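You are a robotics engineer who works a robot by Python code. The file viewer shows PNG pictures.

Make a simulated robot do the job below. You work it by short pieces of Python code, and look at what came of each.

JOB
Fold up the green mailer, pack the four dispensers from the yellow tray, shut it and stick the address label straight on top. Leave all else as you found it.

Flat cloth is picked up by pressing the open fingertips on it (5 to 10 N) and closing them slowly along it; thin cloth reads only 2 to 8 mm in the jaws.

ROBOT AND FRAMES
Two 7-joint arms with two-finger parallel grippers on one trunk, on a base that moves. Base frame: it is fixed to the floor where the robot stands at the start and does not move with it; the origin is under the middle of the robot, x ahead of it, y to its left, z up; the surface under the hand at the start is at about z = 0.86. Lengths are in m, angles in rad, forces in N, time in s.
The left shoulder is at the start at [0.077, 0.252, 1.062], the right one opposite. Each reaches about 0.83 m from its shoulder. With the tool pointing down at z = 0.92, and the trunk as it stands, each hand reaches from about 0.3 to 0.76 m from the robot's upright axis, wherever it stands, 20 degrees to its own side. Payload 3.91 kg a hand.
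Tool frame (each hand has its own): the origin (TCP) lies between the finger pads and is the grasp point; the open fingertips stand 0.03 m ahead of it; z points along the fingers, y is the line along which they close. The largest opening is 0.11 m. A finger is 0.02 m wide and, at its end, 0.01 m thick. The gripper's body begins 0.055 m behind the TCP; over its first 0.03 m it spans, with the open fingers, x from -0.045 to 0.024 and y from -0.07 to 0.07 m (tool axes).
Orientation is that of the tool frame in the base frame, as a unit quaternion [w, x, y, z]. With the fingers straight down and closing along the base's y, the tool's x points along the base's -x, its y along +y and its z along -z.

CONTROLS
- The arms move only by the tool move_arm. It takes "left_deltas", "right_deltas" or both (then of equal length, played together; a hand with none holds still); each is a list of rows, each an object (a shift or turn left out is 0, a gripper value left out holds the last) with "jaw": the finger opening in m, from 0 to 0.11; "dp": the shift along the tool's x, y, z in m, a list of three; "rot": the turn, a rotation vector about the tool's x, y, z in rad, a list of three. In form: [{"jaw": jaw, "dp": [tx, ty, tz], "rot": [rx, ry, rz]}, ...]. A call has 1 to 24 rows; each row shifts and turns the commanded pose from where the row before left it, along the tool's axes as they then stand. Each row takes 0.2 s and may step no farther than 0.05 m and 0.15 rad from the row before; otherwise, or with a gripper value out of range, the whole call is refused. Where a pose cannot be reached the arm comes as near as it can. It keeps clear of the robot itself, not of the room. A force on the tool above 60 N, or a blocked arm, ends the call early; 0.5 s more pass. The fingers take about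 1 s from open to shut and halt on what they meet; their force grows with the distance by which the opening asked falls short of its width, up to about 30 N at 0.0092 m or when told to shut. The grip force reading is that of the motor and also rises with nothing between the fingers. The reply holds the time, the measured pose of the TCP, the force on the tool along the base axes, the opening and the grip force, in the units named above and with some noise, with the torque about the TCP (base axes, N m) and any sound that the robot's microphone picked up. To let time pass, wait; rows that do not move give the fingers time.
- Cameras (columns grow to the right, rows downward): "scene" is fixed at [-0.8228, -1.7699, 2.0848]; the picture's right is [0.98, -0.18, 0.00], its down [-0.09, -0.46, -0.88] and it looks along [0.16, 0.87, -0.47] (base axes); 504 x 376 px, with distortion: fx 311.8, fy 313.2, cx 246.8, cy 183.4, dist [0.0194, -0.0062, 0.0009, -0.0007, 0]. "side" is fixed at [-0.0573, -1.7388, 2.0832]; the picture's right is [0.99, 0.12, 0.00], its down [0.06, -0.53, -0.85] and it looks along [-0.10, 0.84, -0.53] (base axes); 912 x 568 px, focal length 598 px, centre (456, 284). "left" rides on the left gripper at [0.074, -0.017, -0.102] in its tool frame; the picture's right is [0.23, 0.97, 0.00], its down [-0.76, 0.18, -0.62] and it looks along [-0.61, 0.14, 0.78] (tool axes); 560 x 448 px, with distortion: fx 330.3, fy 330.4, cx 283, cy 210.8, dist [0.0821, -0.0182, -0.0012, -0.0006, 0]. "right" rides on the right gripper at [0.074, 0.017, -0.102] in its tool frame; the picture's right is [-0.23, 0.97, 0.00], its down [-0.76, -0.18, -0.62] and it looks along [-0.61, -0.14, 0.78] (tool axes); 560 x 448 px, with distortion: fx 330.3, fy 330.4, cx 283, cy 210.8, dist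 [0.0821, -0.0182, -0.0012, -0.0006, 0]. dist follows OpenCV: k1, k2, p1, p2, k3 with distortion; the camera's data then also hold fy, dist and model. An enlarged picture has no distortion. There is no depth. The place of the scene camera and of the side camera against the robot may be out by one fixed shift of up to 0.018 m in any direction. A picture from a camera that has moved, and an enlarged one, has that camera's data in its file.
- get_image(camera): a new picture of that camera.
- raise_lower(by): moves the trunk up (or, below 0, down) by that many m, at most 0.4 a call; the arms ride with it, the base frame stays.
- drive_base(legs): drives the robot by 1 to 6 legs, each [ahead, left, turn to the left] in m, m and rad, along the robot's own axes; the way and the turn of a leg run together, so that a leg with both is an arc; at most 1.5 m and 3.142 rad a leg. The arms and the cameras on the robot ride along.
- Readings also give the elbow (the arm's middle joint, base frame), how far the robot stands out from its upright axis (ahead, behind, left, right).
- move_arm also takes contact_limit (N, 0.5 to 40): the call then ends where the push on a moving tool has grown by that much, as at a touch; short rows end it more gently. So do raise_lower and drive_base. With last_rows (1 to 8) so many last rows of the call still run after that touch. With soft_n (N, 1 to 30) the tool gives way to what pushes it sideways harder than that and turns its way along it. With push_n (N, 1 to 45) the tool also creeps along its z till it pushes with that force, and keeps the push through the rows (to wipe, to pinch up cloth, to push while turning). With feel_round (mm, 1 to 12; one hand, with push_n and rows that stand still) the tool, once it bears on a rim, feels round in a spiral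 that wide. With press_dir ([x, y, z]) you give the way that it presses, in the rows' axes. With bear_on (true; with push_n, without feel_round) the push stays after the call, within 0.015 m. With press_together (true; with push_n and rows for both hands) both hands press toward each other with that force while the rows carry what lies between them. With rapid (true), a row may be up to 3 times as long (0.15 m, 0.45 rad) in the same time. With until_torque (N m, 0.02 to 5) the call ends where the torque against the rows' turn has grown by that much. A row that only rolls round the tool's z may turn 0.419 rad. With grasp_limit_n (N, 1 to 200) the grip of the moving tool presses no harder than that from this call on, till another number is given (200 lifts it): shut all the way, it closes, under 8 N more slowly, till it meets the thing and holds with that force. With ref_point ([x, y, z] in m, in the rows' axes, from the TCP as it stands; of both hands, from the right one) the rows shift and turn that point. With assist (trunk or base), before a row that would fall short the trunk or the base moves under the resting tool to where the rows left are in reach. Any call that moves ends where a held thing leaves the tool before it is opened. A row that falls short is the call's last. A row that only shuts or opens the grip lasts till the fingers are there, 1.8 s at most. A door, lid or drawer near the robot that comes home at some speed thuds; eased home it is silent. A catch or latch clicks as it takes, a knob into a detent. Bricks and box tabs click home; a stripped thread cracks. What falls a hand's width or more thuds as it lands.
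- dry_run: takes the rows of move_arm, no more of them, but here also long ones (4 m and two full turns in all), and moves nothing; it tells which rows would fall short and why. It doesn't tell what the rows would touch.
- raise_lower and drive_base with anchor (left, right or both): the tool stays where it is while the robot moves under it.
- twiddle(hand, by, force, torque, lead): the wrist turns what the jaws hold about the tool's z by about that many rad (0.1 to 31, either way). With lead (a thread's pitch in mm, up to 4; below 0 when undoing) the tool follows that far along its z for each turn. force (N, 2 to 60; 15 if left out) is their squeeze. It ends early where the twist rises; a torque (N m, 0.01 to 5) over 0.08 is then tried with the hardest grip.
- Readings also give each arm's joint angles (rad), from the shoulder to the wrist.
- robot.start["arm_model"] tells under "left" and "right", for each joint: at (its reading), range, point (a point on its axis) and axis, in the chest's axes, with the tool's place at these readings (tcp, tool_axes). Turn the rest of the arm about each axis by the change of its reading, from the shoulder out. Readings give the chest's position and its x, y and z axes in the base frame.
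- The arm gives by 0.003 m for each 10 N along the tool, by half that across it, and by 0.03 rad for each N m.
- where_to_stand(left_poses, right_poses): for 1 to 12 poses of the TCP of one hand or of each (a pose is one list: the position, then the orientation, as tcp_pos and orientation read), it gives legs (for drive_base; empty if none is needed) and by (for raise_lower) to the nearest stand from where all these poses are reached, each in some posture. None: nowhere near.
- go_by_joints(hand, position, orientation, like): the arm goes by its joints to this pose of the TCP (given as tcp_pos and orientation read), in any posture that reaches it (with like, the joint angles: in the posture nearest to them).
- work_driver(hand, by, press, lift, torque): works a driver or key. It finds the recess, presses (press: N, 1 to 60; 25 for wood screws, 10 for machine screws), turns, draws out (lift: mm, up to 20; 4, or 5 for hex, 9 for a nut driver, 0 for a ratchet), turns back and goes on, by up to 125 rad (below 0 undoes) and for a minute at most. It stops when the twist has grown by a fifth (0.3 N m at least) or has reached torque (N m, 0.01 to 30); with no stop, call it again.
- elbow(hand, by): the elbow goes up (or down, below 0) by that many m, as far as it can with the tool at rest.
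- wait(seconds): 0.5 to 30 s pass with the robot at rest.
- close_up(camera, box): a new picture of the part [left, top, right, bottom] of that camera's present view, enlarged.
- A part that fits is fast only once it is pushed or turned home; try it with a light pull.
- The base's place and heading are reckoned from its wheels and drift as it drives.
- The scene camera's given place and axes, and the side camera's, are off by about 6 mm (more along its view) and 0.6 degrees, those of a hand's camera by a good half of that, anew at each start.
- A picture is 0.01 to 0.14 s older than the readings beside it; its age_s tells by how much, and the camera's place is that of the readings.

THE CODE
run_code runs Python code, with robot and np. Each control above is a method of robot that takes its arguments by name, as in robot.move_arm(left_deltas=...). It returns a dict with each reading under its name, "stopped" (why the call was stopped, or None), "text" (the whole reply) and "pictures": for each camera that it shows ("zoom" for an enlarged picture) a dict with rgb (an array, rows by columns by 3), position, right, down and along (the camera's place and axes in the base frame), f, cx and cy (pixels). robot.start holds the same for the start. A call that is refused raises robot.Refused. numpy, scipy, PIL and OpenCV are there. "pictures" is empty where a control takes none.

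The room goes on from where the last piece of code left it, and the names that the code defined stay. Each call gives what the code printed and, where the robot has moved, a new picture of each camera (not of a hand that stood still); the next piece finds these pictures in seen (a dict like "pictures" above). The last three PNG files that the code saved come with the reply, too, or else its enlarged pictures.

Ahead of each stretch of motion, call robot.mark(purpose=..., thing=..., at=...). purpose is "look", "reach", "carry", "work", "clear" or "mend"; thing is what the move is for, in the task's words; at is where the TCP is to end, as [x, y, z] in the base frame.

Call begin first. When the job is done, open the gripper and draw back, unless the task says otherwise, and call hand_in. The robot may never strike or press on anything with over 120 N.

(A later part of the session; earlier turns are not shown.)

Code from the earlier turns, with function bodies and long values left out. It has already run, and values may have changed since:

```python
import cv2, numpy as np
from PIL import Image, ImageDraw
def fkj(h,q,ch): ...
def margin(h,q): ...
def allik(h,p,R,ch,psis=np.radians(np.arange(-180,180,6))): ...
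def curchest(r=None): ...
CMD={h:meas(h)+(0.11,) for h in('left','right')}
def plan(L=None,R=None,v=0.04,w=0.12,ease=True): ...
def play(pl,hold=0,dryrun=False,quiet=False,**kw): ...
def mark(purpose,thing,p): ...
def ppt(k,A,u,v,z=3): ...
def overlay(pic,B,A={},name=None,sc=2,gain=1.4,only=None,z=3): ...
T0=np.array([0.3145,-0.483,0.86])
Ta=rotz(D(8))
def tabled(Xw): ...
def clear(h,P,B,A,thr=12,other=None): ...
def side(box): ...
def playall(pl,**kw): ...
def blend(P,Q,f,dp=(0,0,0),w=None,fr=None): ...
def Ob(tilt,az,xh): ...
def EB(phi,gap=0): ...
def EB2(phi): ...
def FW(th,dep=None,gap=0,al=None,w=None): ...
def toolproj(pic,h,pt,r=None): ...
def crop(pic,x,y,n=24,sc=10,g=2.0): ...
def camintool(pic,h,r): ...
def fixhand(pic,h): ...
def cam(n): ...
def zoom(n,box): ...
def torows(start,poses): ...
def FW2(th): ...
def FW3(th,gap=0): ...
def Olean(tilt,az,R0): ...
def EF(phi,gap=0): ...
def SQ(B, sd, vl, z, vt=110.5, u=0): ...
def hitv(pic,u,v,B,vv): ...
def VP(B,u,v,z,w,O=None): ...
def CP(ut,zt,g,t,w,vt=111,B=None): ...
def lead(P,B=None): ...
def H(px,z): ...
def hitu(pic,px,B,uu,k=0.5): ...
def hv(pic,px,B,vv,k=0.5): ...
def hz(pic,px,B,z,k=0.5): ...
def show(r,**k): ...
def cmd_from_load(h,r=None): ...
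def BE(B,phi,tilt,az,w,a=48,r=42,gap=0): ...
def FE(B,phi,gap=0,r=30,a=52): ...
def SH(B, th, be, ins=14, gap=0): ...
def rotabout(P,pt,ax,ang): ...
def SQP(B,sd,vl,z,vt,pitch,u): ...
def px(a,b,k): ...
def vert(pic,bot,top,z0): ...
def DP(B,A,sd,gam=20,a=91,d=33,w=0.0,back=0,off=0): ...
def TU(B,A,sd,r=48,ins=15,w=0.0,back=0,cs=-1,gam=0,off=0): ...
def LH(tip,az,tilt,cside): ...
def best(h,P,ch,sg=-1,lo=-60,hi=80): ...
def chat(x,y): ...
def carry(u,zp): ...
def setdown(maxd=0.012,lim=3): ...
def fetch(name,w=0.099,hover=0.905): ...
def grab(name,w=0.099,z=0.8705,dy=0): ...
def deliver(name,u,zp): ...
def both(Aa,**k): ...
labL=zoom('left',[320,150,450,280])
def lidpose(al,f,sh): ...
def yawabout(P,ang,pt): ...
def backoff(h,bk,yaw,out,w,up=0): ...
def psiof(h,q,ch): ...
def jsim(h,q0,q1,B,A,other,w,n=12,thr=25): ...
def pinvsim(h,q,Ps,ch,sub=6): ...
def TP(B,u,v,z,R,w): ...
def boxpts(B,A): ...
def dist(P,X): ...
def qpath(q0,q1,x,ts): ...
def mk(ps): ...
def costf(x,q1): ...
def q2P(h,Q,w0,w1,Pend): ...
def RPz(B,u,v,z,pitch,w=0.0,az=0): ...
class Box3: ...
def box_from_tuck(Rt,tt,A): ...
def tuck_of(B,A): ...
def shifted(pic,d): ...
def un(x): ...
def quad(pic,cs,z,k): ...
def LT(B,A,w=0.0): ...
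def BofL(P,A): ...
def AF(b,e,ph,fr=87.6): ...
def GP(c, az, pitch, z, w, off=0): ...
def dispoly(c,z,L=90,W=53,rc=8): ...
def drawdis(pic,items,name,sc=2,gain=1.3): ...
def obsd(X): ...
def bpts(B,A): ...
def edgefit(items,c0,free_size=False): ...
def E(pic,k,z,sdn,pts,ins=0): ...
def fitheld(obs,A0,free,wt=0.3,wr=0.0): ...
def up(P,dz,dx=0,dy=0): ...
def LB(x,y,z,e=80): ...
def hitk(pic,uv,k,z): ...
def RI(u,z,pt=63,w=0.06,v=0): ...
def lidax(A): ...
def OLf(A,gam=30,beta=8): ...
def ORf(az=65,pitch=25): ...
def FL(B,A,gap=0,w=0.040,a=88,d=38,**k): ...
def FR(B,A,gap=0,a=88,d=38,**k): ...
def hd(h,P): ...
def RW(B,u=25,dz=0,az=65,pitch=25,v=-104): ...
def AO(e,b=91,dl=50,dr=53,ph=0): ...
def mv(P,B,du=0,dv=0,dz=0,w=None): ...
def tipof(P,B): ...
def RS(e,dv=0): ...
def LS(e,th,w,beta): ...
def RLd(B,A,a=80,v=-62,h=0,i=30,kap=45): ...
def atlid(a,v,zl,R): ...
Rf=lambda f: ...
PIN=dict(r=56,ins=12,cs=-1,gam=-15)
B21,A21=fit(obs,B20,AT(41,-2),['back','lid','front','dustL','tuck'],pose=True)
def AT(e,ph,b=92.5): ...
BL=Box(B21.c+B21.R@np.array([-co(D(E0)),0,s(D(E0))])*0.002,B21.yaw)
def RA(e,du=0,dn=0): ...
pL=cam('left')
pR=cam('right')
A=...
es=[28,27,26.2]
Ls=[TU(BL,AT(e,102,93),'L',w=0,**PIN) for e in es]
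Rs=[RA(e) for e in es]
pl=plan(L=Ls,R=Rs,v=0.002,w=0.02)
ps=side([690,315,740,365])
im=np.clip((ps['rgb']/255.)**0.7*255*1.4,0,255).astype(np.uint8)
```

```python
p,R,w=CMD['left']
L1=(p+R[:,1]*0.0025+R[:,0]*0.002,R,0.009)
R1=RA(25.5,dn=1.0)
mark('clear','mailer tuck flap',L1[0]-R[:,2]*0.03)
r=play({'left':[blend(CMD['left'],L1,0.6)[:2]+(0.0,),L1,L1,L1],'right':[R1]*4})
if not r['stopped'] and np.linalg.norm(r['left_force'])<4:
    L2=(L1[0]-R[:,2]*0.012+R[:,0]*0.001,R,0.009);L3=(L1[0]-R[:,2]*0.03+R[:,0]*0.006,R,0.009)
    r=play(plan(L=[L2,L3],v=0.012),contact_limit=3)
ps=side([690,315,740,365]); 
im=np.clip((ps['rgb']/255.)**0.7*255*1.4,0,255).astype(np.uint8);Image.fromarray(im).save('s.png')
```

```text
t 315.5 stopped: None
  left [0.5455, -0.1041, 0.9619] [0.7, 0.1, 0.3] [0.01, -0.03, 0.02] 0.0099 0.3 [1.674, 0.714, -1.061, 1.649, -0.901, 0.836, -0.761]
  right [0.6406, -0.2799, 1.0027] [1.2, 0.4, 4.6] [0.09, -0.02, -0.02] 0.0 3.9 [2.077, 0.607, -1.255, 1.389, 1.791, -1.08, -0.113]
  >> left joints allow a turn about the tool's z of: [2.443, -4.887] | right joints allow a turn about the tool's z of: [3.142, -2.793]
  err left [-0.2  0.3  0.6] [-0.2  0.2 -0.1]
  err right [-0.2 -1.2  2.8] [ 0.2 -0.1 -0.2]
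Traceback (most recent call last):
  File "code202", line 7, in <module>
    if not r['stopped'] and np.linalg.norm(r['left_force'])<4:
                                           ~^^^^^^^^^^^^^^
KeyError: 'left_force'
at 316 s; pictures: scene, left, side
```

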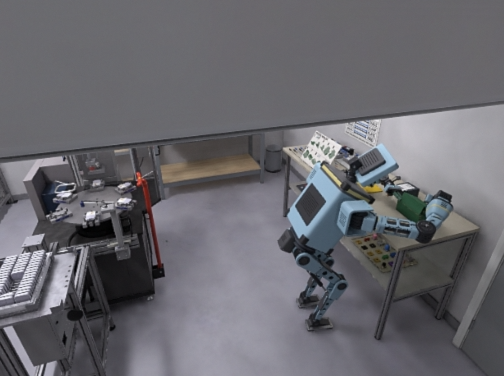

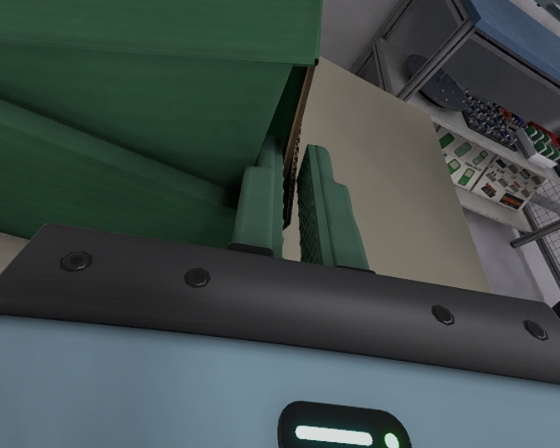

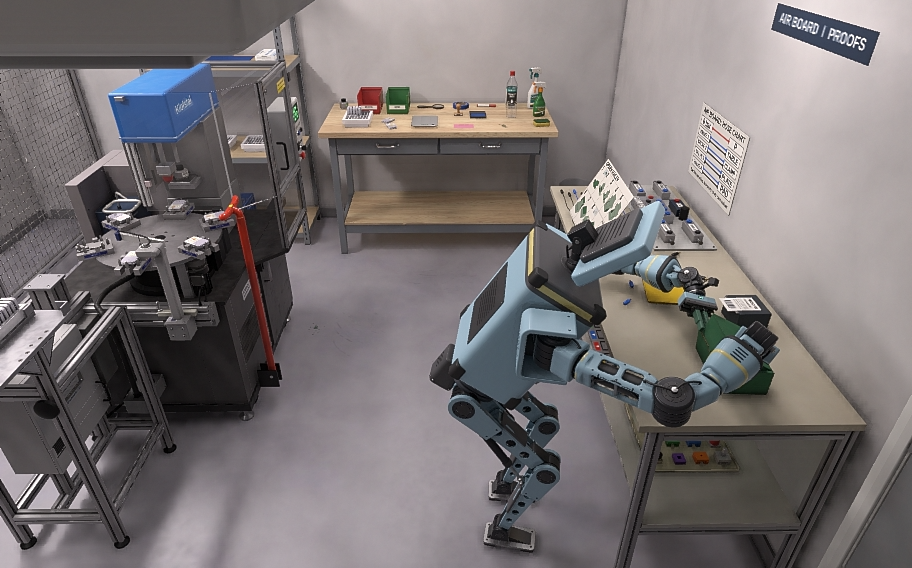

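```python
print([k for k in r.keys()])
ch=curchest()
es=[22,18,14,10,6,3,0,-2]
for e in es:
    A=AT(e,90,92);print(e,clear('right',RA(e,dn=1),B21,A,thr=15), B21.inv(tipof(RA(e,dn=1),B21)) if False else np.round(tipof(RA(e,dn=1),B21),1))
print(play(plan(R=[RA(e,dn=1) for e in es],v=0.005,w=0.05),dryrun=True))
qR=np.array(r['right_joint angles']);qL=np.array(r['left_joint angles'])
for q in pinvsim('right',qR,[RA(e) for e in es],ch): print(q.round(2), round(margin('right',q),2))
```

```text
['stopped', 'text', 'time_s', 'left_tcp_pos', 'left_orientation', 'left_wrist_force', 'left_mean force', 'left_ft_torque', 'left_finger_gap', 'left_gripper_force', 'left_joint angles', 'left_elbow', 'right_tcp_pos', 'right_orientation', 'right_wrist_force', 'right_mean force', 'right_ft_torque', 'right_finger_gap', 'right_gripper_force', 'right_joint angles', 'right_elbow', "left joints allow a turn about the tool's z of", "right joints allow a turn about the tool's z of", 'trunk travel left (down, up)', 'robot x, y, heading', 'stands out', 'chest position', 'chest axes', 'pictures']
22 f+/lid -2, f-/lid -1 [ 11.  -56.4 116.4]
18 f+/lid -2, f-/lid -1 [  8.8 -56.4 112.3]
14 f+/lid -2, f-/lid -1 [  7.  -56.4 108. ]
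10 f+/lid -2, f-/lid -1 [  5.4 -56.4 103.6]
6 f+/lid -1, f-/lid -1 [  4.1 -56.4  99.2]
3 f+/lid -1, f-/lid -1 [  3.4 -56.4  95.8]
0 f+/lid -1, f-/lid -1 [  2.8 -56.4  92.3]
-2 f+/lid -1, f-/lid -0, f-/stripR 13, f-/inR 13 [  2.6 -56.4  90. ]
every row is in reach
[ 2.06  0.63 -1.26  1.45  1.75 -1.02 -0.12] 0.91
[ 2.03  0.67 -1.26  1.51  1.7  -0.95 -0.11] 0.93
[ 2.01  0.7  -1.26  1.58  1.64 -0.88 -0.11] 0.94
[ 1.98  0.73 -1.27  1.63  1.58 -0.81 -0.1 ] 0.88
[ 1.95  0.75 -1.27  1.68  1.52 -0.73 -0.1 ] 0.84
[ 1.93  0.77 -1.28  1.71  1.47 -0.68 -0.09] 0.81
[ 1.91  0.78 -1.28  1.73  1.41 -0.63 -0.08] 0.78
[ 1.89  0.79 -1.28  1.75  1.37 -0.59 -0.08] 0.76
at 316 s; pictures: scene, side
```

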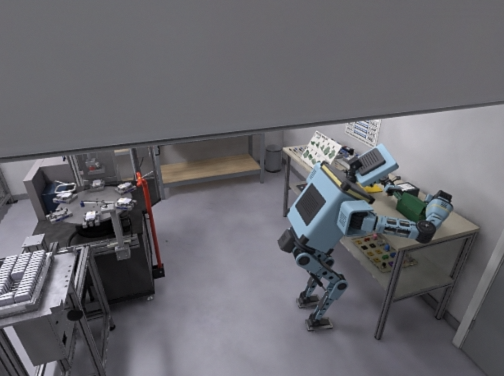

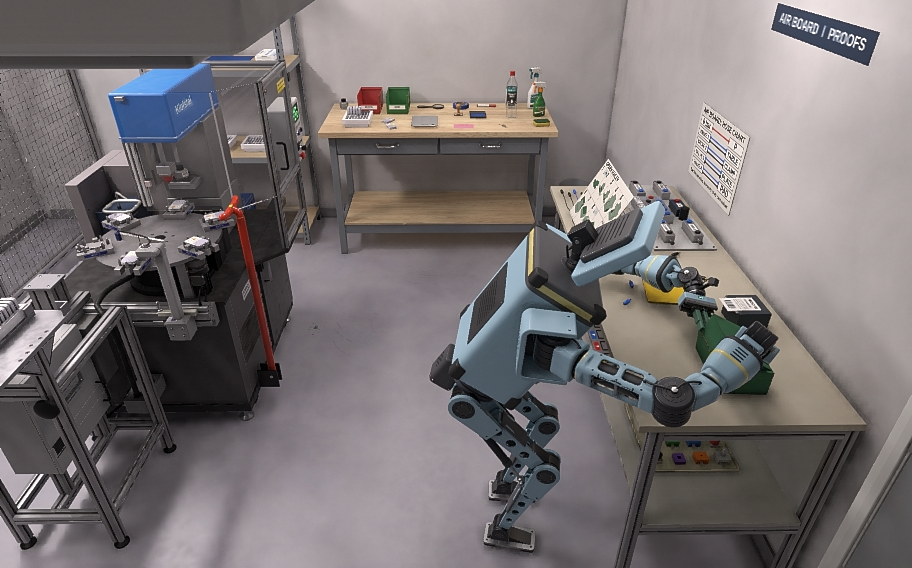

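```python
p,R,w=CMD['left']
L2=(p-R[:,2]*0.012+R[:,0]*0.001,R,0.009);L3=(p-R[:,2]*0.035+R[:,0]*0.007,R,0.009)
r=play(plan(L=[L2,L3],v=0.012),contact_limit=3)
if not r['stopped']:
    Rs=[RA(e,dn=2) for e in (22,18,14,10,6)]
    mark('work','mailer lid: press shut',Rs[-1][0])
    r=play(plan(R=Rs,v=0.004,w=0.04),contact_limit=12)
ps=side([660,270,820,400]); 
im=np.clip((ps['rgb']/255.)**0.7*255*1.3,0,255).astype(np.uint8);Image.fromarray(im).save('s.png')
```

```text
t 316.5 stopped: stopped in row 2 (left hand): the force on the tool changed by as much as was asked; the commanded pose now lies on the row's line, as far along as the tool got
  left [0.5456, -0.1011, 0.9622] [-0.6, 0.4, 0.1] [0.02, 0.01, -0.04] 0.0099 0.1 [1.672, 0.719, -1.056, 1.651, -0.897, 0.84, -0.761]
  right [0.6404, -0.2798, 1.0027] [0.5, 0.9, 0.6] [0.01, -0.02, 0.02] 0.0 3.5 [2.075, 0.609, -1.255, 1.389, 1.791, -1.08, -0.113]
  >> left joints allow a turn about the tool's z of: [2.443, -4.887] | stopped in row 2 (left hand): the force on the tool changed by as much as was asked; the commanded pose now lies on the row's line, as far along as the tool got
  err left [ -0.1 -29.  -14.4] [-0.2  0.2  0. ]
at 316 s; pictures: scene, side, s.png
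```

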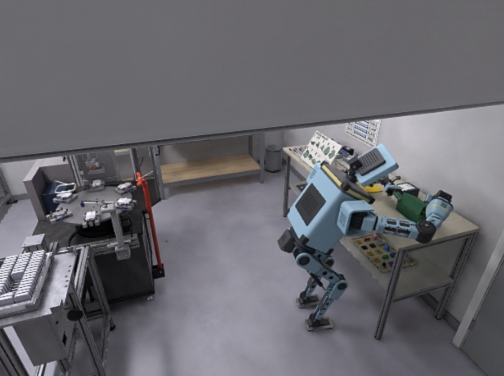

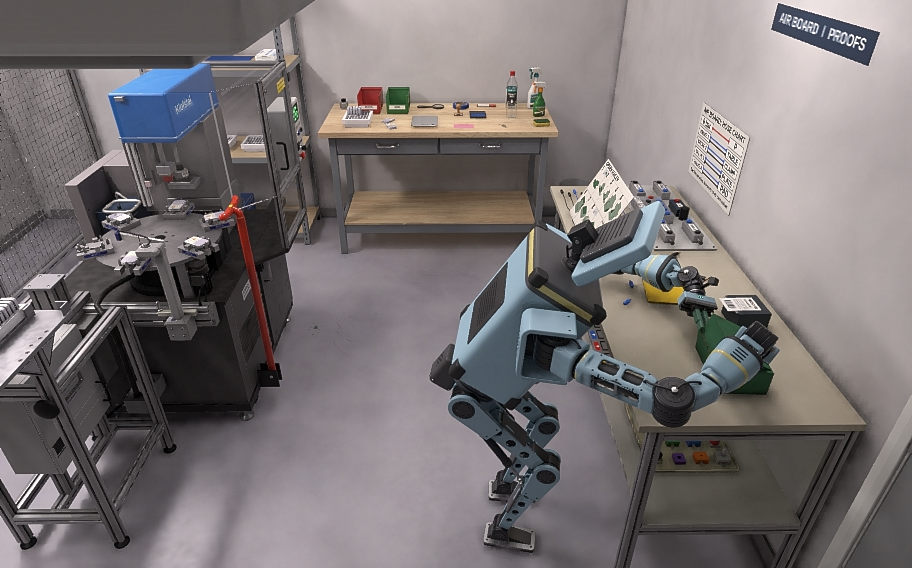

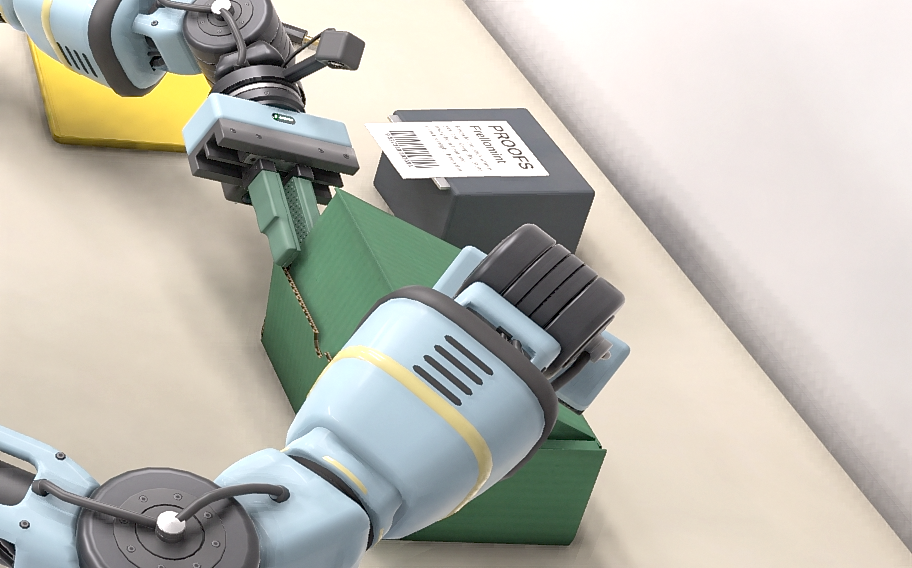

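```python
pL=cam('left');pR=cam('right')
A=AT(26,101,93)
overlay(pL,B21,A,'oL.png',sc=2,only=['tuck','front','lid','outL'])
overlay(pR,B21,A,'oR.png',sc=2,only=['tuck','front','lid','outR'])
ps=side([690,315,740,365]); 
im=np.clip((ps['rgb']/255.)**0.7*255*1.4,0,255).astype(np.uint8);Image.fromarray(im).save('s.png')
print(r['text'])
```

```text
time_s: 316.5
left_tcp_pos: [0.5456, -0.1011, 0.9622]
left_orientation: [0.475, 0.639, -0.464, 0.387]
left_wrist_force: [-0.6, 0.4, 0.1]
left_ft_torque: [0.02, 0.01, -0.04]
left_finger_gap: 0.0099
left_gripper_force: 0.1
left_joint angles: [1.672, 0.719, -1.056, 1.651, -0.897, 0.84, -0.761]
left_elbow: [0.3065, 0.2794, 0.9527]
right_tcp_pos: [0.6404, -0.2798, 1.0027]
right_orientation: [0.296, -0.371, 0.839, 0.266]
right_wrist_force: [0.5, 0.9, 0.6]
right_ft_torque: [0.01, -0.02, 0.02]
right_finger_gap: 0.0
right_gripper_force: 3.5
right_joint angles: [2.075, 0.609, -1.255, 1.389, 1.791, -1.08, -0.113]
right_elbow: [0.3462, -0.586, 1.0534]
left joints allow a turn about the tool's z of: [2.443, -4.887]
trunk travel left (down, up): [-0.324, 0.19]
robot x, y, heading: [-0.0192, -0.1652, -0.005]
stands out: [0.699, 0.312, 0.531, 0.496]
chest position: [0.0419, -0.1691, 1.0711]
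chest axes: [[0.8451, -0.0024, -0.5345], [0.0028, 1.0, -0.0001], [0.5345, -0.0015, 0.8451]]
stopped in row 2 (left hand): the force on the tool changed by as much as was asked; the commanded pose now lies on the row's line, as far along as the tool got
at 316 s; pictures: oL.png, oR.png, s.png
```

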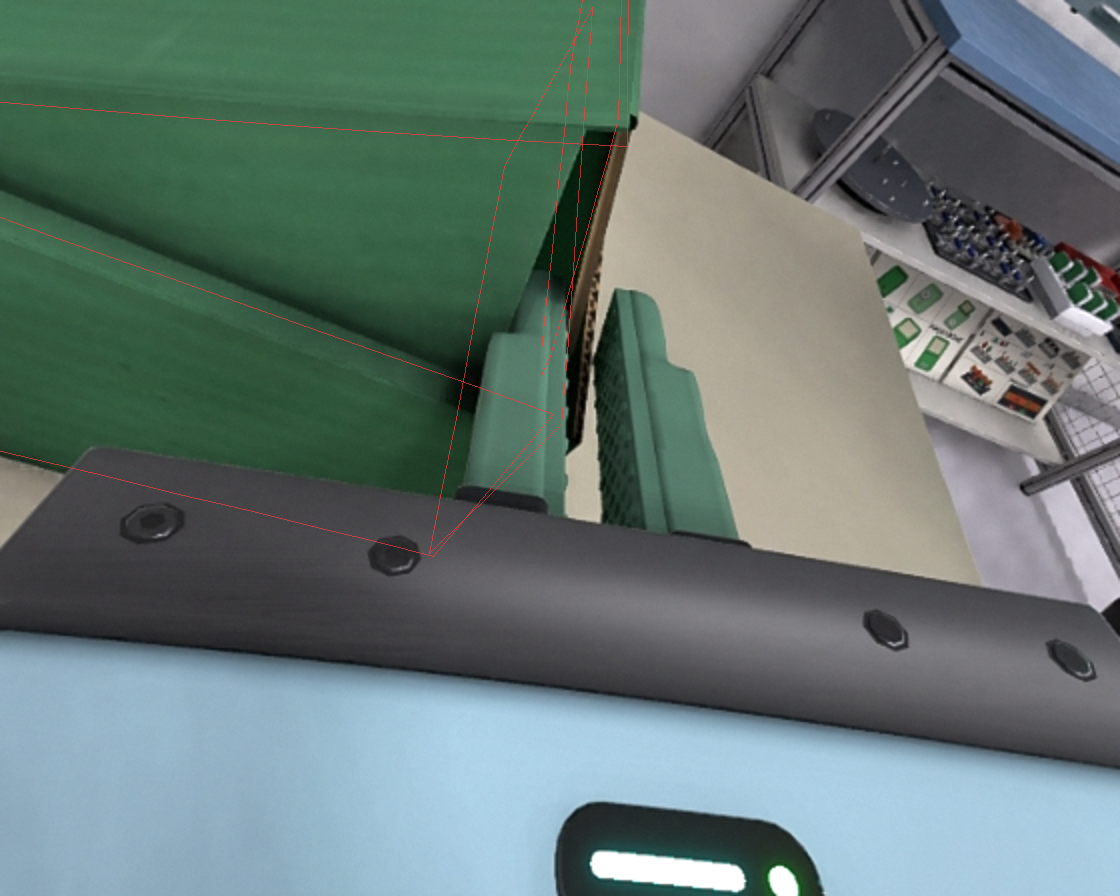

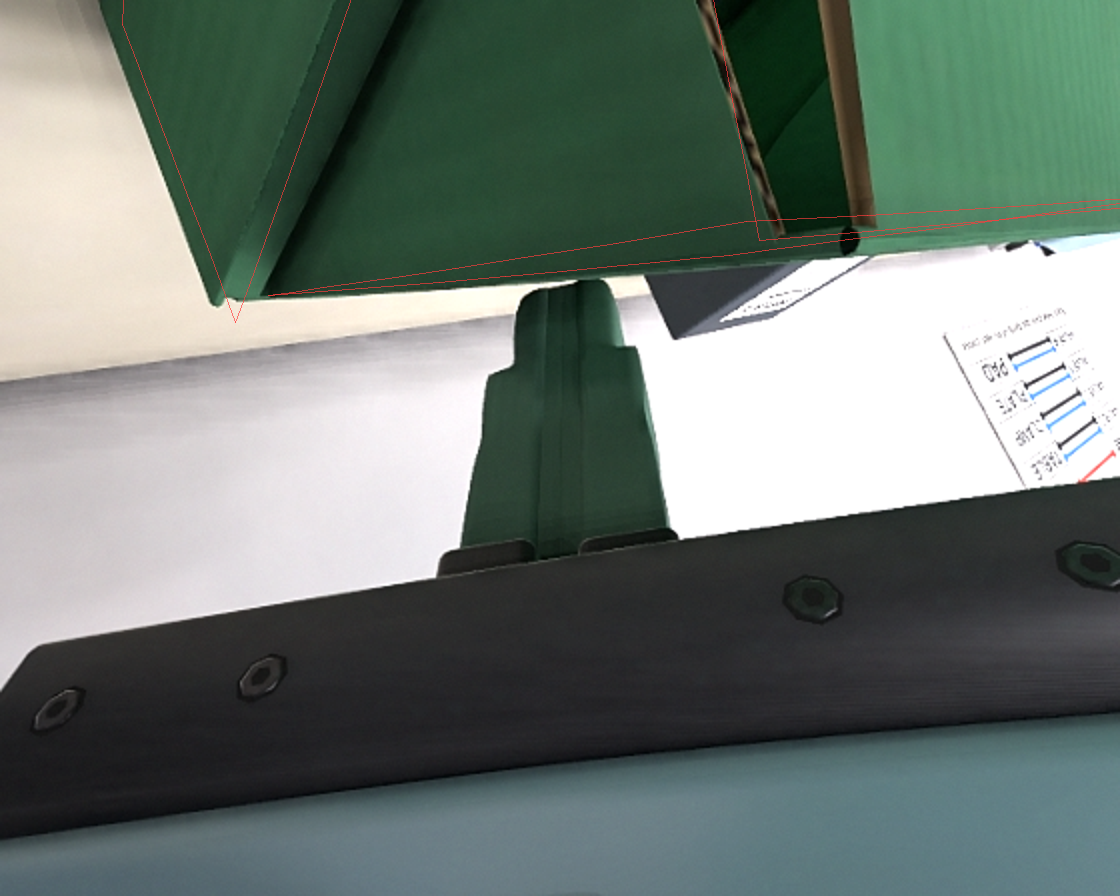

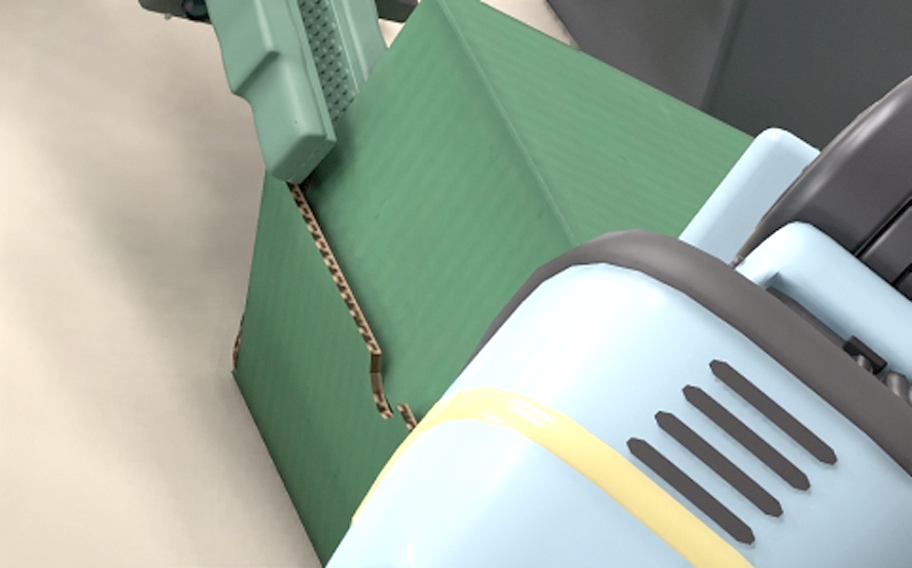

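```python
p,R,w=CMD['left'];w=0.009
L2=(p-R[:,2]*0.012+R[:,0]*0.002,R,w);L3=(p-R[:,2]*0.032+R[:,0]*0.007,R,w)
mark('clear','mailer tuck flap',L3[0])
r=play(plan(L=[L2,L3],v=0.012),contact_limit=5)
if not r['stopped']:
    Rs=[RA(e,dn=2) for e in (22,18,14,10,6)]
    mark('work','mailer lid: press shut',Rs[-1][0])
    r=play(plan(R=Rs,v=0.004,w=0.04),contact_limit=12)
ps=side([660,270,820,400]); 
im=np.clip((ps['rgb']/255.)**0.7*255*1.3,0,255).astype(np.uint8);Image.fromarray(im).save('s.png')
```

```text
t 318.2 stopped: None
  left [0.5451, -0.0717, 0.9775] [0.3, -0.1, -0.4] [0.01, -0.04, 0.02] 0.0099 0.0 [1.676, 0.773, -1.016, 1.653, -0.857, 0.899, -0.771]
  right [0.6405, -0.2797, 1.0027] [0.0, -1.4, 0.5] [0.0, 0.01, 0.0] 0.0 3.9 [2.075, 0.609, -1.255, 1.389, 1.791, -1.08, -0.113]
  >> left joints allow a turn about the tool's z of: [2.443, -4.887]
  err left [-0.7  0.   0.8] [ 0.  0. -0.]
t 320.7 stopped: None
  left [0.5456, -0.0723, 0.977] [-0.1, -0.8, -0.7] [0.01, -0.02, -0.01] 0.0099 0.0 [1.674, 0.773, -1.016, 1.655, -0.857, 0.899, -0.771]
  right [0.6249, -0.2807, 0.9774] [0.8, -0.5, 5.1] [0.08, -0.03, -0.05] 0.0 4.2 [1.937, 0.756, -1.251, 1.684, 1.513, -0.735, -0.099]
  >> right joints allow a turn about the tool's z of: [3.142, -2.793]
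  err right [-0.7 -0.2  4.1] [ 0.7 -0.3 -0.1]
at 321 s; pictures: scene, right, left, side, s.png
```

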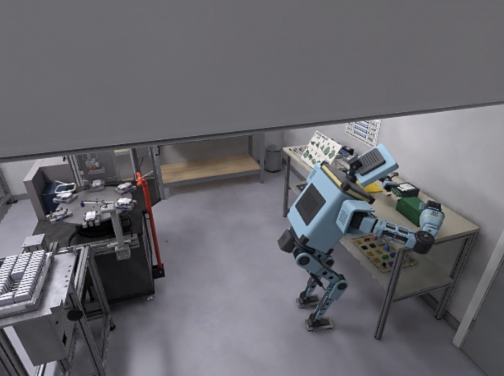

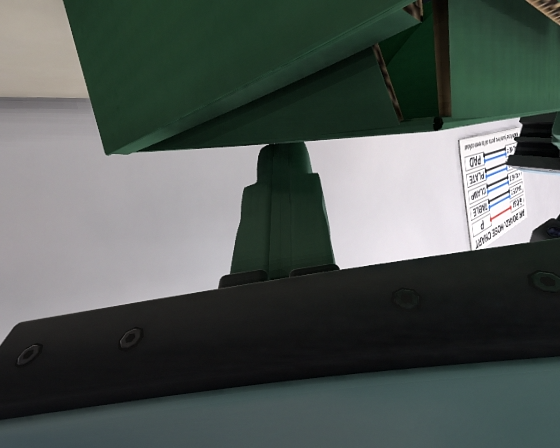

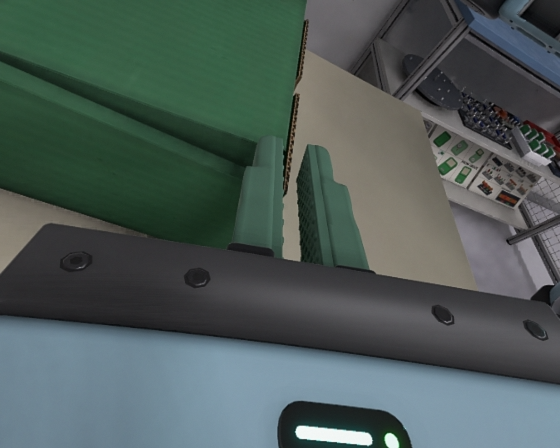

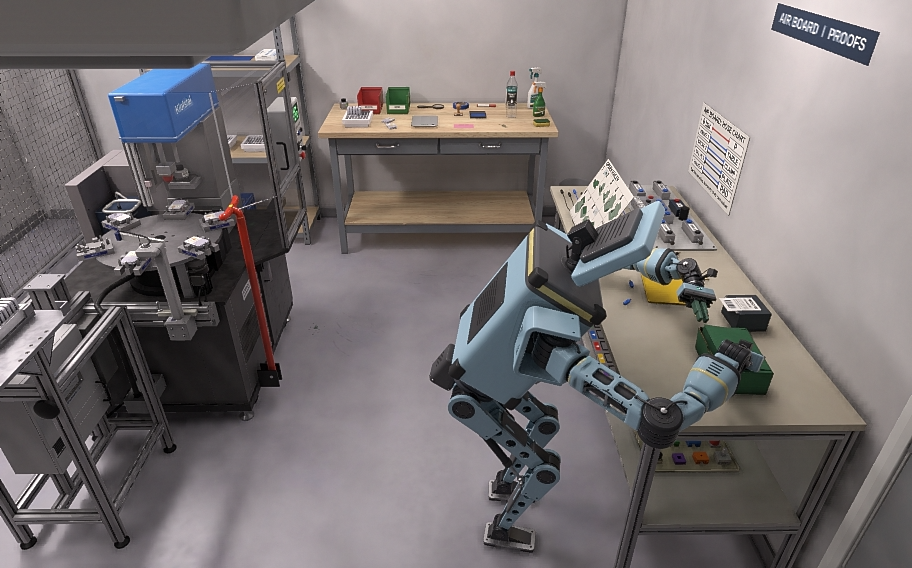

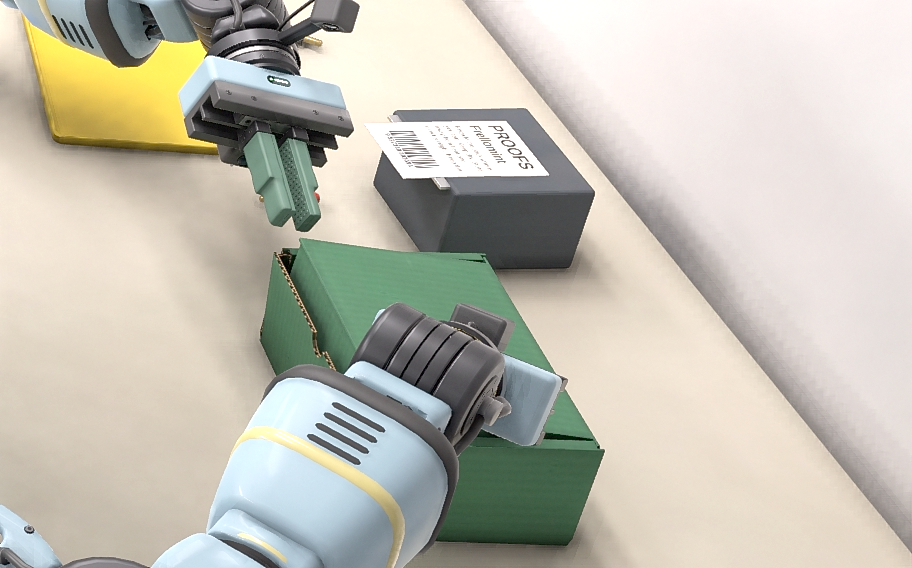

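```python
Rs=[RA(e,dn=d) for e,d in ((3,3),(0,4.5),(-2,6))]
mark('work','mailer lid: press shut',Rs[-1][0])
r=play(plan(R=Rs,v=0.003,w=0.03),hold=2,contact_limit=10)
ps=side([660,270,820,400]); 
im=np.clip((ps['rgb']/255.)**0.7*255*1.3,0,255).astype(np.uint8);Image.fromarray(im).save('s.png')
pL=cam('left');pR=cam('right')
A=AT(0,90,92)
overlay(pL,B21,A,'oL.png',sc=2,only=['tuck','front','lid','outL'])
overlay(pR,B21,A,'oR.png',sc=2,only=['tuck','front','lid','outR'])
```

```text
t 322.9 stopped: None
  left [0.5452, -0.0723, 0.9772] [-0.7, -0.1, 0.2] [0.03, -0.02, 0.0] 0.0099 0.0 [1.672, 0.773, -1.016, 1.653, -0.857, 0.899, -0.775]
  right [0.6229, -0.2817, 0.9649] [0.1, 1.6, 9.3] [0.18, -0.11, 0.03] 0.0 3.0 [1.88, 0.798, -1.279, 1.756, 1.354, -0.572, -0.072]
  >> right joints allow a turn about the tool's z of: [3.84, -2.967]
  err right [ 0.6 -0.8  7.3] [ 0.7 -0.6 -0.1]
at 323 s; pictures: scene, right, side, s.png, oL.png, oR.png
```

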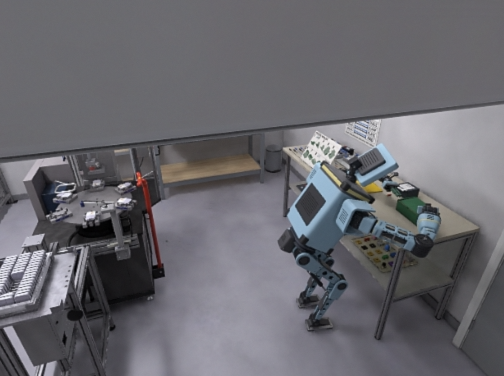

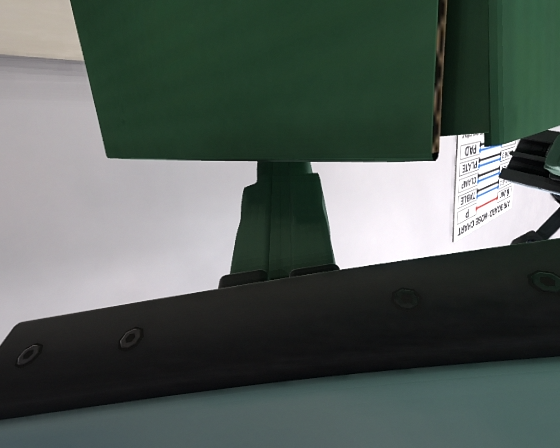

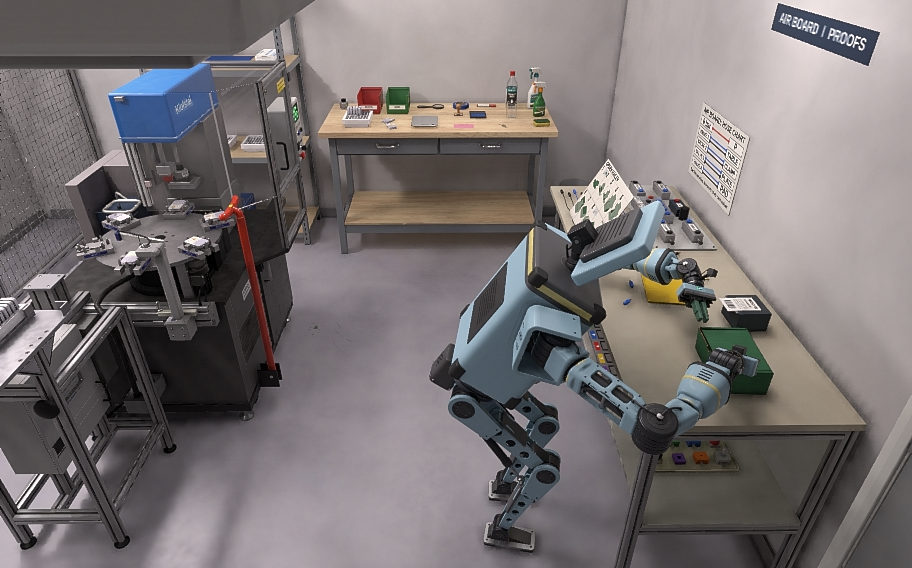

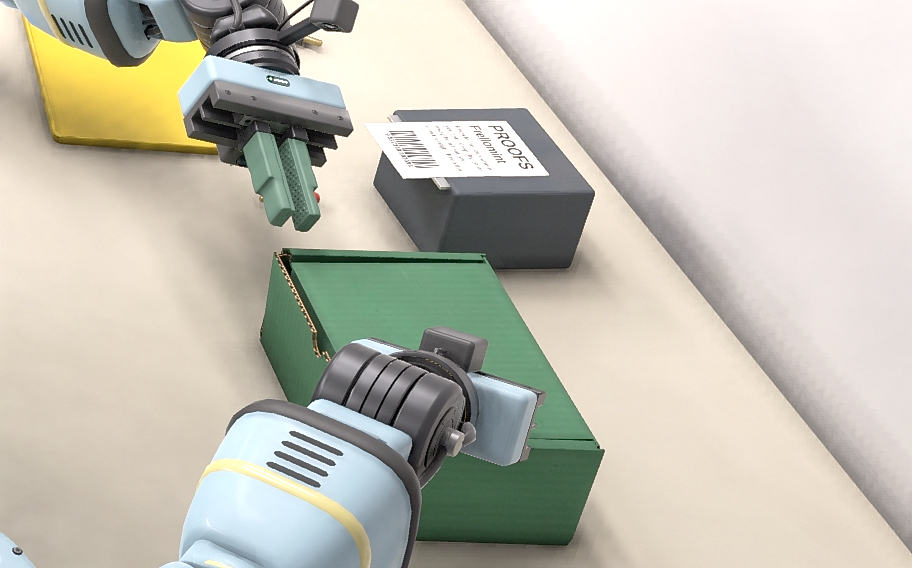

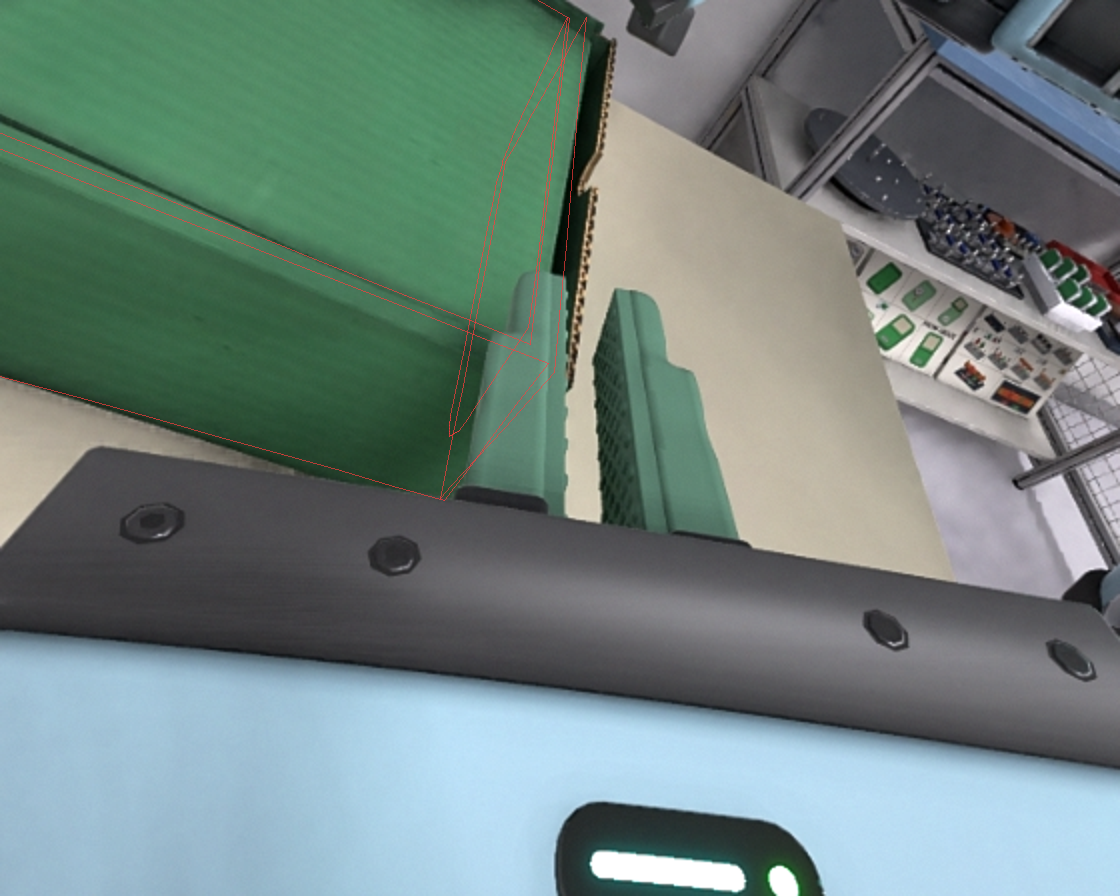

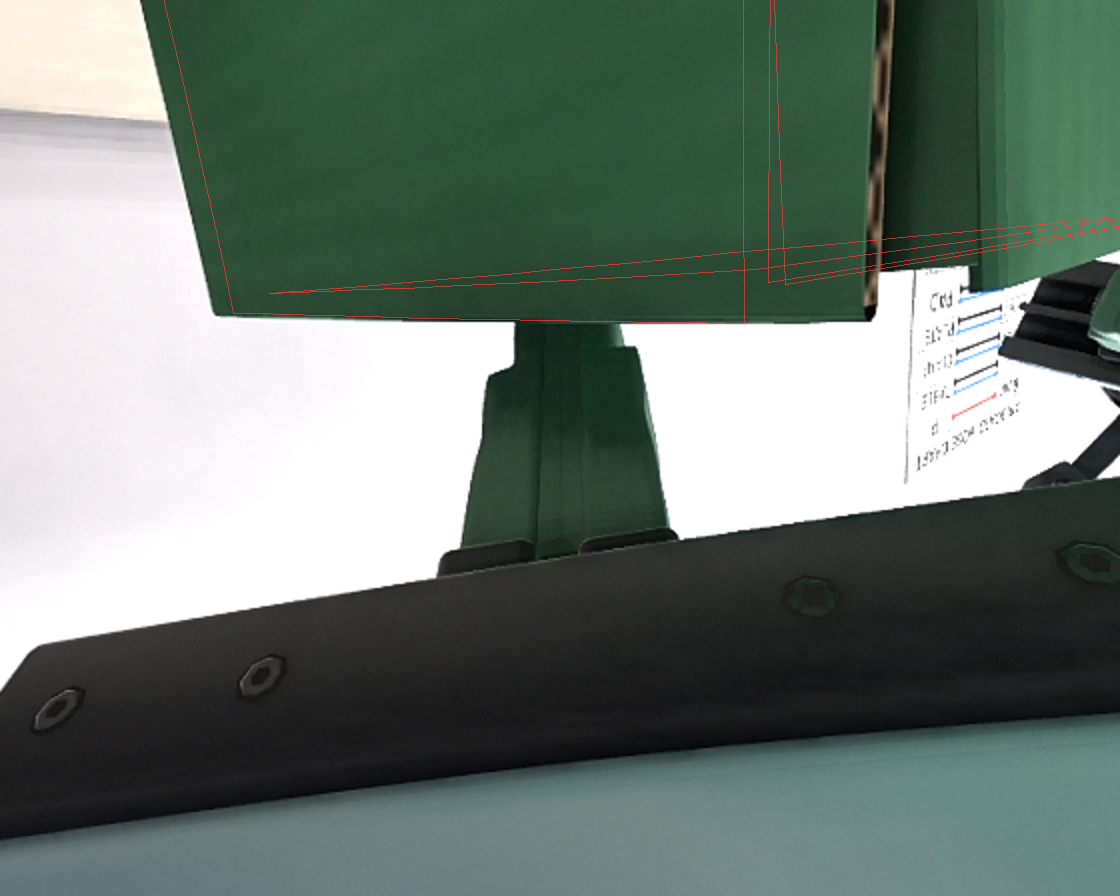

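```python
ch=curchest()
qR=np.array(r['right_joint angles']);qL=np.array(r['left_joint angles'])
print([ (j['range']) for j in robot.start['arm_model']['left']['joints']] if 'joints' in robot.start['arm_model']['left'] else robot.start['arm_model']['left'].keys())
for az in (45,60,75,90):
  for pitch in (40,50,60,70):
    P=RPz(B21,20,-10,86,pitch,0,az); q=pinvsim('right',qR,[P],ch,sub=20)[-1]
    print('R az',az,'pitch',pitch,q.round(2),round(margin('right',q),2),'|',best('right',P,ch,-1))
for cs_ in (1,-1):
  for nm,tip in (('pick',(0.672,0.061,0.936)),('place',B21.P(-42,0,96))):
    P=LH(tip,9,5,cs_)
    print(nm,cs_,best('left',P,ch,-1),'|',best('left',P,ch,1))
```

```text
dict_keys(['at', 'range', 'point', 'axis', 'slides', 'tcp', 'tool_axes'])
R az 45 pitch 40 [ 2.02  0.57 -1.33  1.57  1.41 -0.87  0.08] 0.94 | 0.94/-18 [ 1.9  0.5 -1.2  1.6  1.3 -1.   0.1]
R az 45 pitch 50 [ 2.1   0.49 -1.37  1.46  1.49 -1.06  0.06] 0.86 | 0.89/-12 [ 2.1  0.5 -1.3  1.5  1.5 -1.1  0.1]
R az 45 pitch 60 [ 2.17  0.39 -1.4   1.31  1.55 -1.23  0.01] 0.77 | 0.78/ -6 [ 2.2  0.4 -1.4  1.3  1.6 -1.2  0. ]
R az 45 pitch 70 [ 2.23  0.27 -1.44  1.12  1.6  -1.4  -0.05] 0.61 | 0.65/ +0 [ 2.3  0.3 -1.5  1.1  1.7 -1.4 -0. ]
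R az 60 pitch 40 [ 2.    0.54 -1.28  1.39  1.75 -0.95 -0.43] 0.94 | 0.94/-12 [ 2.   0.5 -1.3  1.4  1.8 -0.9 -0.4]
R az 60 pitch 50 [ 2.09  0.46 -1.34  1.3   1.72 -1.11 -0.38] 0.86 | 0.86/-12 [ 2.1  0.5 -1.3  1.3  1.7 -1.1 -0.4]
R az 60 pitch 60 [ 2.17  0.36 -1.39  1.18  1.71 -1.27 -0.36] 0.73 | 0.76/ -6 [ 2.2  0.4 -1.4  1.2  1.7 -1.2 -0.4]
R az 60 pitch 70 [ 2.23  0.24 -1.44  1.02  1.7  -1.43 -0.38] 0.58 | 0.64/ +6 [ 2.3  0.2 -1.6  1.   1.9 -1.3 -0.4]
R az 75 pitch 40 [ 2.    0.44 -1.22  1.14  1.96 -1.16 -0.85] 0.84 | 0.84/-18 [ 2.   0.4 -1.2  1.1  2.  -1.2 -0.8]
R az 75 pitch 50 [ 2.09  0.38 -1.29  1.08  1.89 -1.26 -0.78] 0.74 | 0.79/ -6 [ 2.2  0.4 -1.4  1.1  2.  -1.2 -0.8]
R az 75 pitch 60 [ 2.16  0.3  -1.36  1.    1.83 -1.38 -0.74] 0.63 | 0.71/ +0 [ 2.2  0.3 -1.5  1.   2.  -1.3 -0.8]
R az 75 pitch 70 [ 2.23  0.19 -1.43  0.88  1.77 -1.49 -0.73] 0.51 | 0.60/ +6 [ 2.3  0.2 -1.6  0.9  2.  -1.4 -0.8]
R az 90 pitch 40 [ 2.04  0.28 -1.19  0.78  2.07 -1.44 -1.22] 0.57 | 0.62/-12 [ 2.1  0.3 -1.3  0.8  2.2 -1.4 -1.3]
R az 90 pitch 50 [ 2.11  0.24 -1.27  0.77  1.98 -1.48 -1.16] 0.53 | 0.61/ +0 [ 2.2  0.3 -1.6  0.8  2.3 -1.4 -1.2]
R az 90 pitch 60 [ 2.18  0.18 -1.35  0.74  1.9  -1.53 -1.11] 0.48 | 0.58/ +6 [ 2.3  0.2 -1.7  0.7  2.2 -1.4 -1.2]
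R az 90 pitch 70 [ 2.23  0.1  -1.42  0.68  1.82 -1.59 -1.08] 0.42 | 0.50/+12 [ 2.3  0.1 -1.7  0.7  2.1 -1.5 -1.1]
pick 1 0.58/-59 [ 1.1  0.3 -0.5  1.9 -0.4 -1.1 -0.8] | 0.11/-59 [ 1.1  0.3 -0.5  1.9  2.7  1.1  2.3]
place 1 0.34/-48 [ 1.4 -0.1 -1.1  1.7 -0.7 -1.6 -0.5] | 0.33/-48 [ 1.4 -0.1 -1.1  1.7  2.5  1.6  2.7]
pick -1 0.58/-59 [ 1.1  0.3 -0.5  1.9 -0.4 -1.1  2.3] | 0.11/-59 [ 1.1  0.3 -0.5  1.9  2.7  1.1 -0.8]
place -1 0.33/-48 [ 1.4 -0.1 -1.1  1.7 -0.7 -1.6  2.7] | 0.34/-48 [ 1.4 -0.1 -1.1  1.7  2.5  1.6 -0.5]
at 323 s; pictures: none, as the robot has not moved
```

```python
print(T0,Ta.round(3))
def armclr(h,q,ch):
    p,R,J,pts=fkj(h,q,ch);E=pts[3];W=pts[5]
    X=np.array([E+(W-E)*t for t in np.linspace(0,1,12)])
    return E.round(3),W.round(3),round(float(tabled(X).min()))
Pk=LH((0.672,0.061,0.936),9,5,1);Pl=LH(B21.P(-42,0,96),9,8,1)
for nm,P in (('pick',Pk),('place',Pl)):
    for ps,q,E in allik('left',P[0],P[1],ch,np.radians(np.arange(-60,30,10))):
        if q[5]<0 and abs(q[2])<2: print(nm,round(ps),q.round(2),round(margin('left',q),2),armclr('left',q,ch))
print('now',psiof('left',qL,ch),armclr('left',qL,ch))
ps=side([710,280,780,335]);Image.fromarray(ps['rgb']).save('s.png')
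Image.fromarray(labL['rgb']).save('l.png')
```

```text
[ 0.3145 -0.483   0.86  ] [[ 0.99  -0.139  0.   ]
 [ 0.139  0.99   0.   ]
 [ 0.     0.     1.   ]]
pick -60 [ 1.08  0.34 -0.47  1.93 -0.39 -1.06 -0.79] 0.58 (array([0.239, 0.181, 0.798]), array([0.455, 0.027, 0.955]), -33)
pick -50 [ 1.15  0.46 -0.61  1.93 -0.37 -1.11 -0.64] 0.58 (array([0.25 , 0.215, 0.822]), array([0.455, 0.027, 0.955]), -32)
pick -40 [ 1.25  0.57 -0.76  1.93 -0.35 -1.17 -0.48] 0.58 (array([0.262, 0.244, 0.851]), array([0.456, 0.027, 0.955]), -9)
pick -30 [ 1.38  0.66 -0.94  1.93 -0.31 -1.21 -0.33] 0.58 (array([0.275, 0.267, 0.885]), array([0.456, 0.027, 0.955]), 25)
pick -20 [ 1.54  0.73 -1.15  1.93 -0.27 -1.26 -0.18] 0.58 (array([0.287, 0.283, 0.922]), array([0.456, 0.027, 0.955]), 62)
pick -10 [ 1.72  0.77 -1.38  1.93 -0.22 -1.29 -0.03] 0.58 (array([0.299, 0.293, 0.962]), array([0.456, 0.027, 0.955]), 95)
pick 0 [ 1.91  0.78 -1.62  1.93 -0.17 -1.32  0.12] 0.58 (array([0.311, 0.295, 1.004]), array([0.456, 0.027, 0.955]), 95)
pick 10 [ 2.1   0.76 -1.86  1.93 -0.11 -1.34  0.27] 0.58 (array([0.321, 0.29 , 1.045]), array([0.456, 0.027, 0.955]), 95)
pick 10 [-1.04  2.38  1.28  1.93 -0.11 -1.34  0.27] 0.11 (array([0.321, 0.29 , 1.045]), array([0.455, 0.027, 0.955]), 95)
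pick 20 [-0.87  2.44  1.06  1.93 -0.05 -1.35  0.42] 0.13 (array([0.33 , 0.277, 1.085]), array([0.455, 0.027, 0.955]), 95)
place -60 [ 1.29 -0.15 -0.99  1.74 -0.75 -1.57 -0.62] 0.25 (array([0.287, 0.008, 0.829]), array([ 0.373, -0.244,  0.986]), -31)
place -50 [ 1.4  -0.08 -1.1   1.74 -0.64 -1.66 -0.51] 0.32 (array([0.313, 0.028, 0.851]), array([ 0.373, -0.244,  0.986]), -9)
place -40 [ 1.52 -0.03 -1.21  1.74 -0.52 -1.73 -0.4 ] 0.28 (array([0.336, 0.043, 0.879]), array([ 0.373, -0.244,  0.986]), 19)
place -30 [ 1.64  0.01 -1.32  1.74 -0.39 -1.79 -0.27] 0.22 (array([0.356, 0.055, 0.91 ]), array([ 0.373, -0.244,  0.986]), 50)
place -20 [ 1.76  0.03 -1.45  1.74 -0.25 -1.83 -0.14] 0.17 (array([0.372, 0.062, 0.945]), array([ 0.373, -0.244,  0.986]), 85)
place -10 [ 1.89  0.04 -1.57  1.74 -0.1  -1.86  0.01] 0.15 (array([0.384, 0.065, 0.983]), array([ 0.373, -0.244,  0.986]), 123)
place 0 [ 2.02  0.03 -1.69  1.74  0.05 -1.86  0.15] 0.14 (array([0.391, 0.063, 1.021]), array([ 0.373, -0.244,  0.986]), 126)
place 10 [ 2.15  0.01 -1.81  1.74  0.19 -1.85  0.29] 0.16 (array([0.393, 0.056, 1.06 ]), array([ 0.373, -0.244,  0.986]), 126)
place 20 [ 2.27 -0.03 -1.93  1.74  0.33 -1.81  0.43] 0.2 (array([0.39 , 0.044, 1.097]), array([ 0.373, -0.244,  0.986]), 126)
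now -22 (array([0.296, 0.296, 0.962]), array([0.535, 0.111, 1.025]), 102)
at 323 s; pictures: s.png, l.png
```

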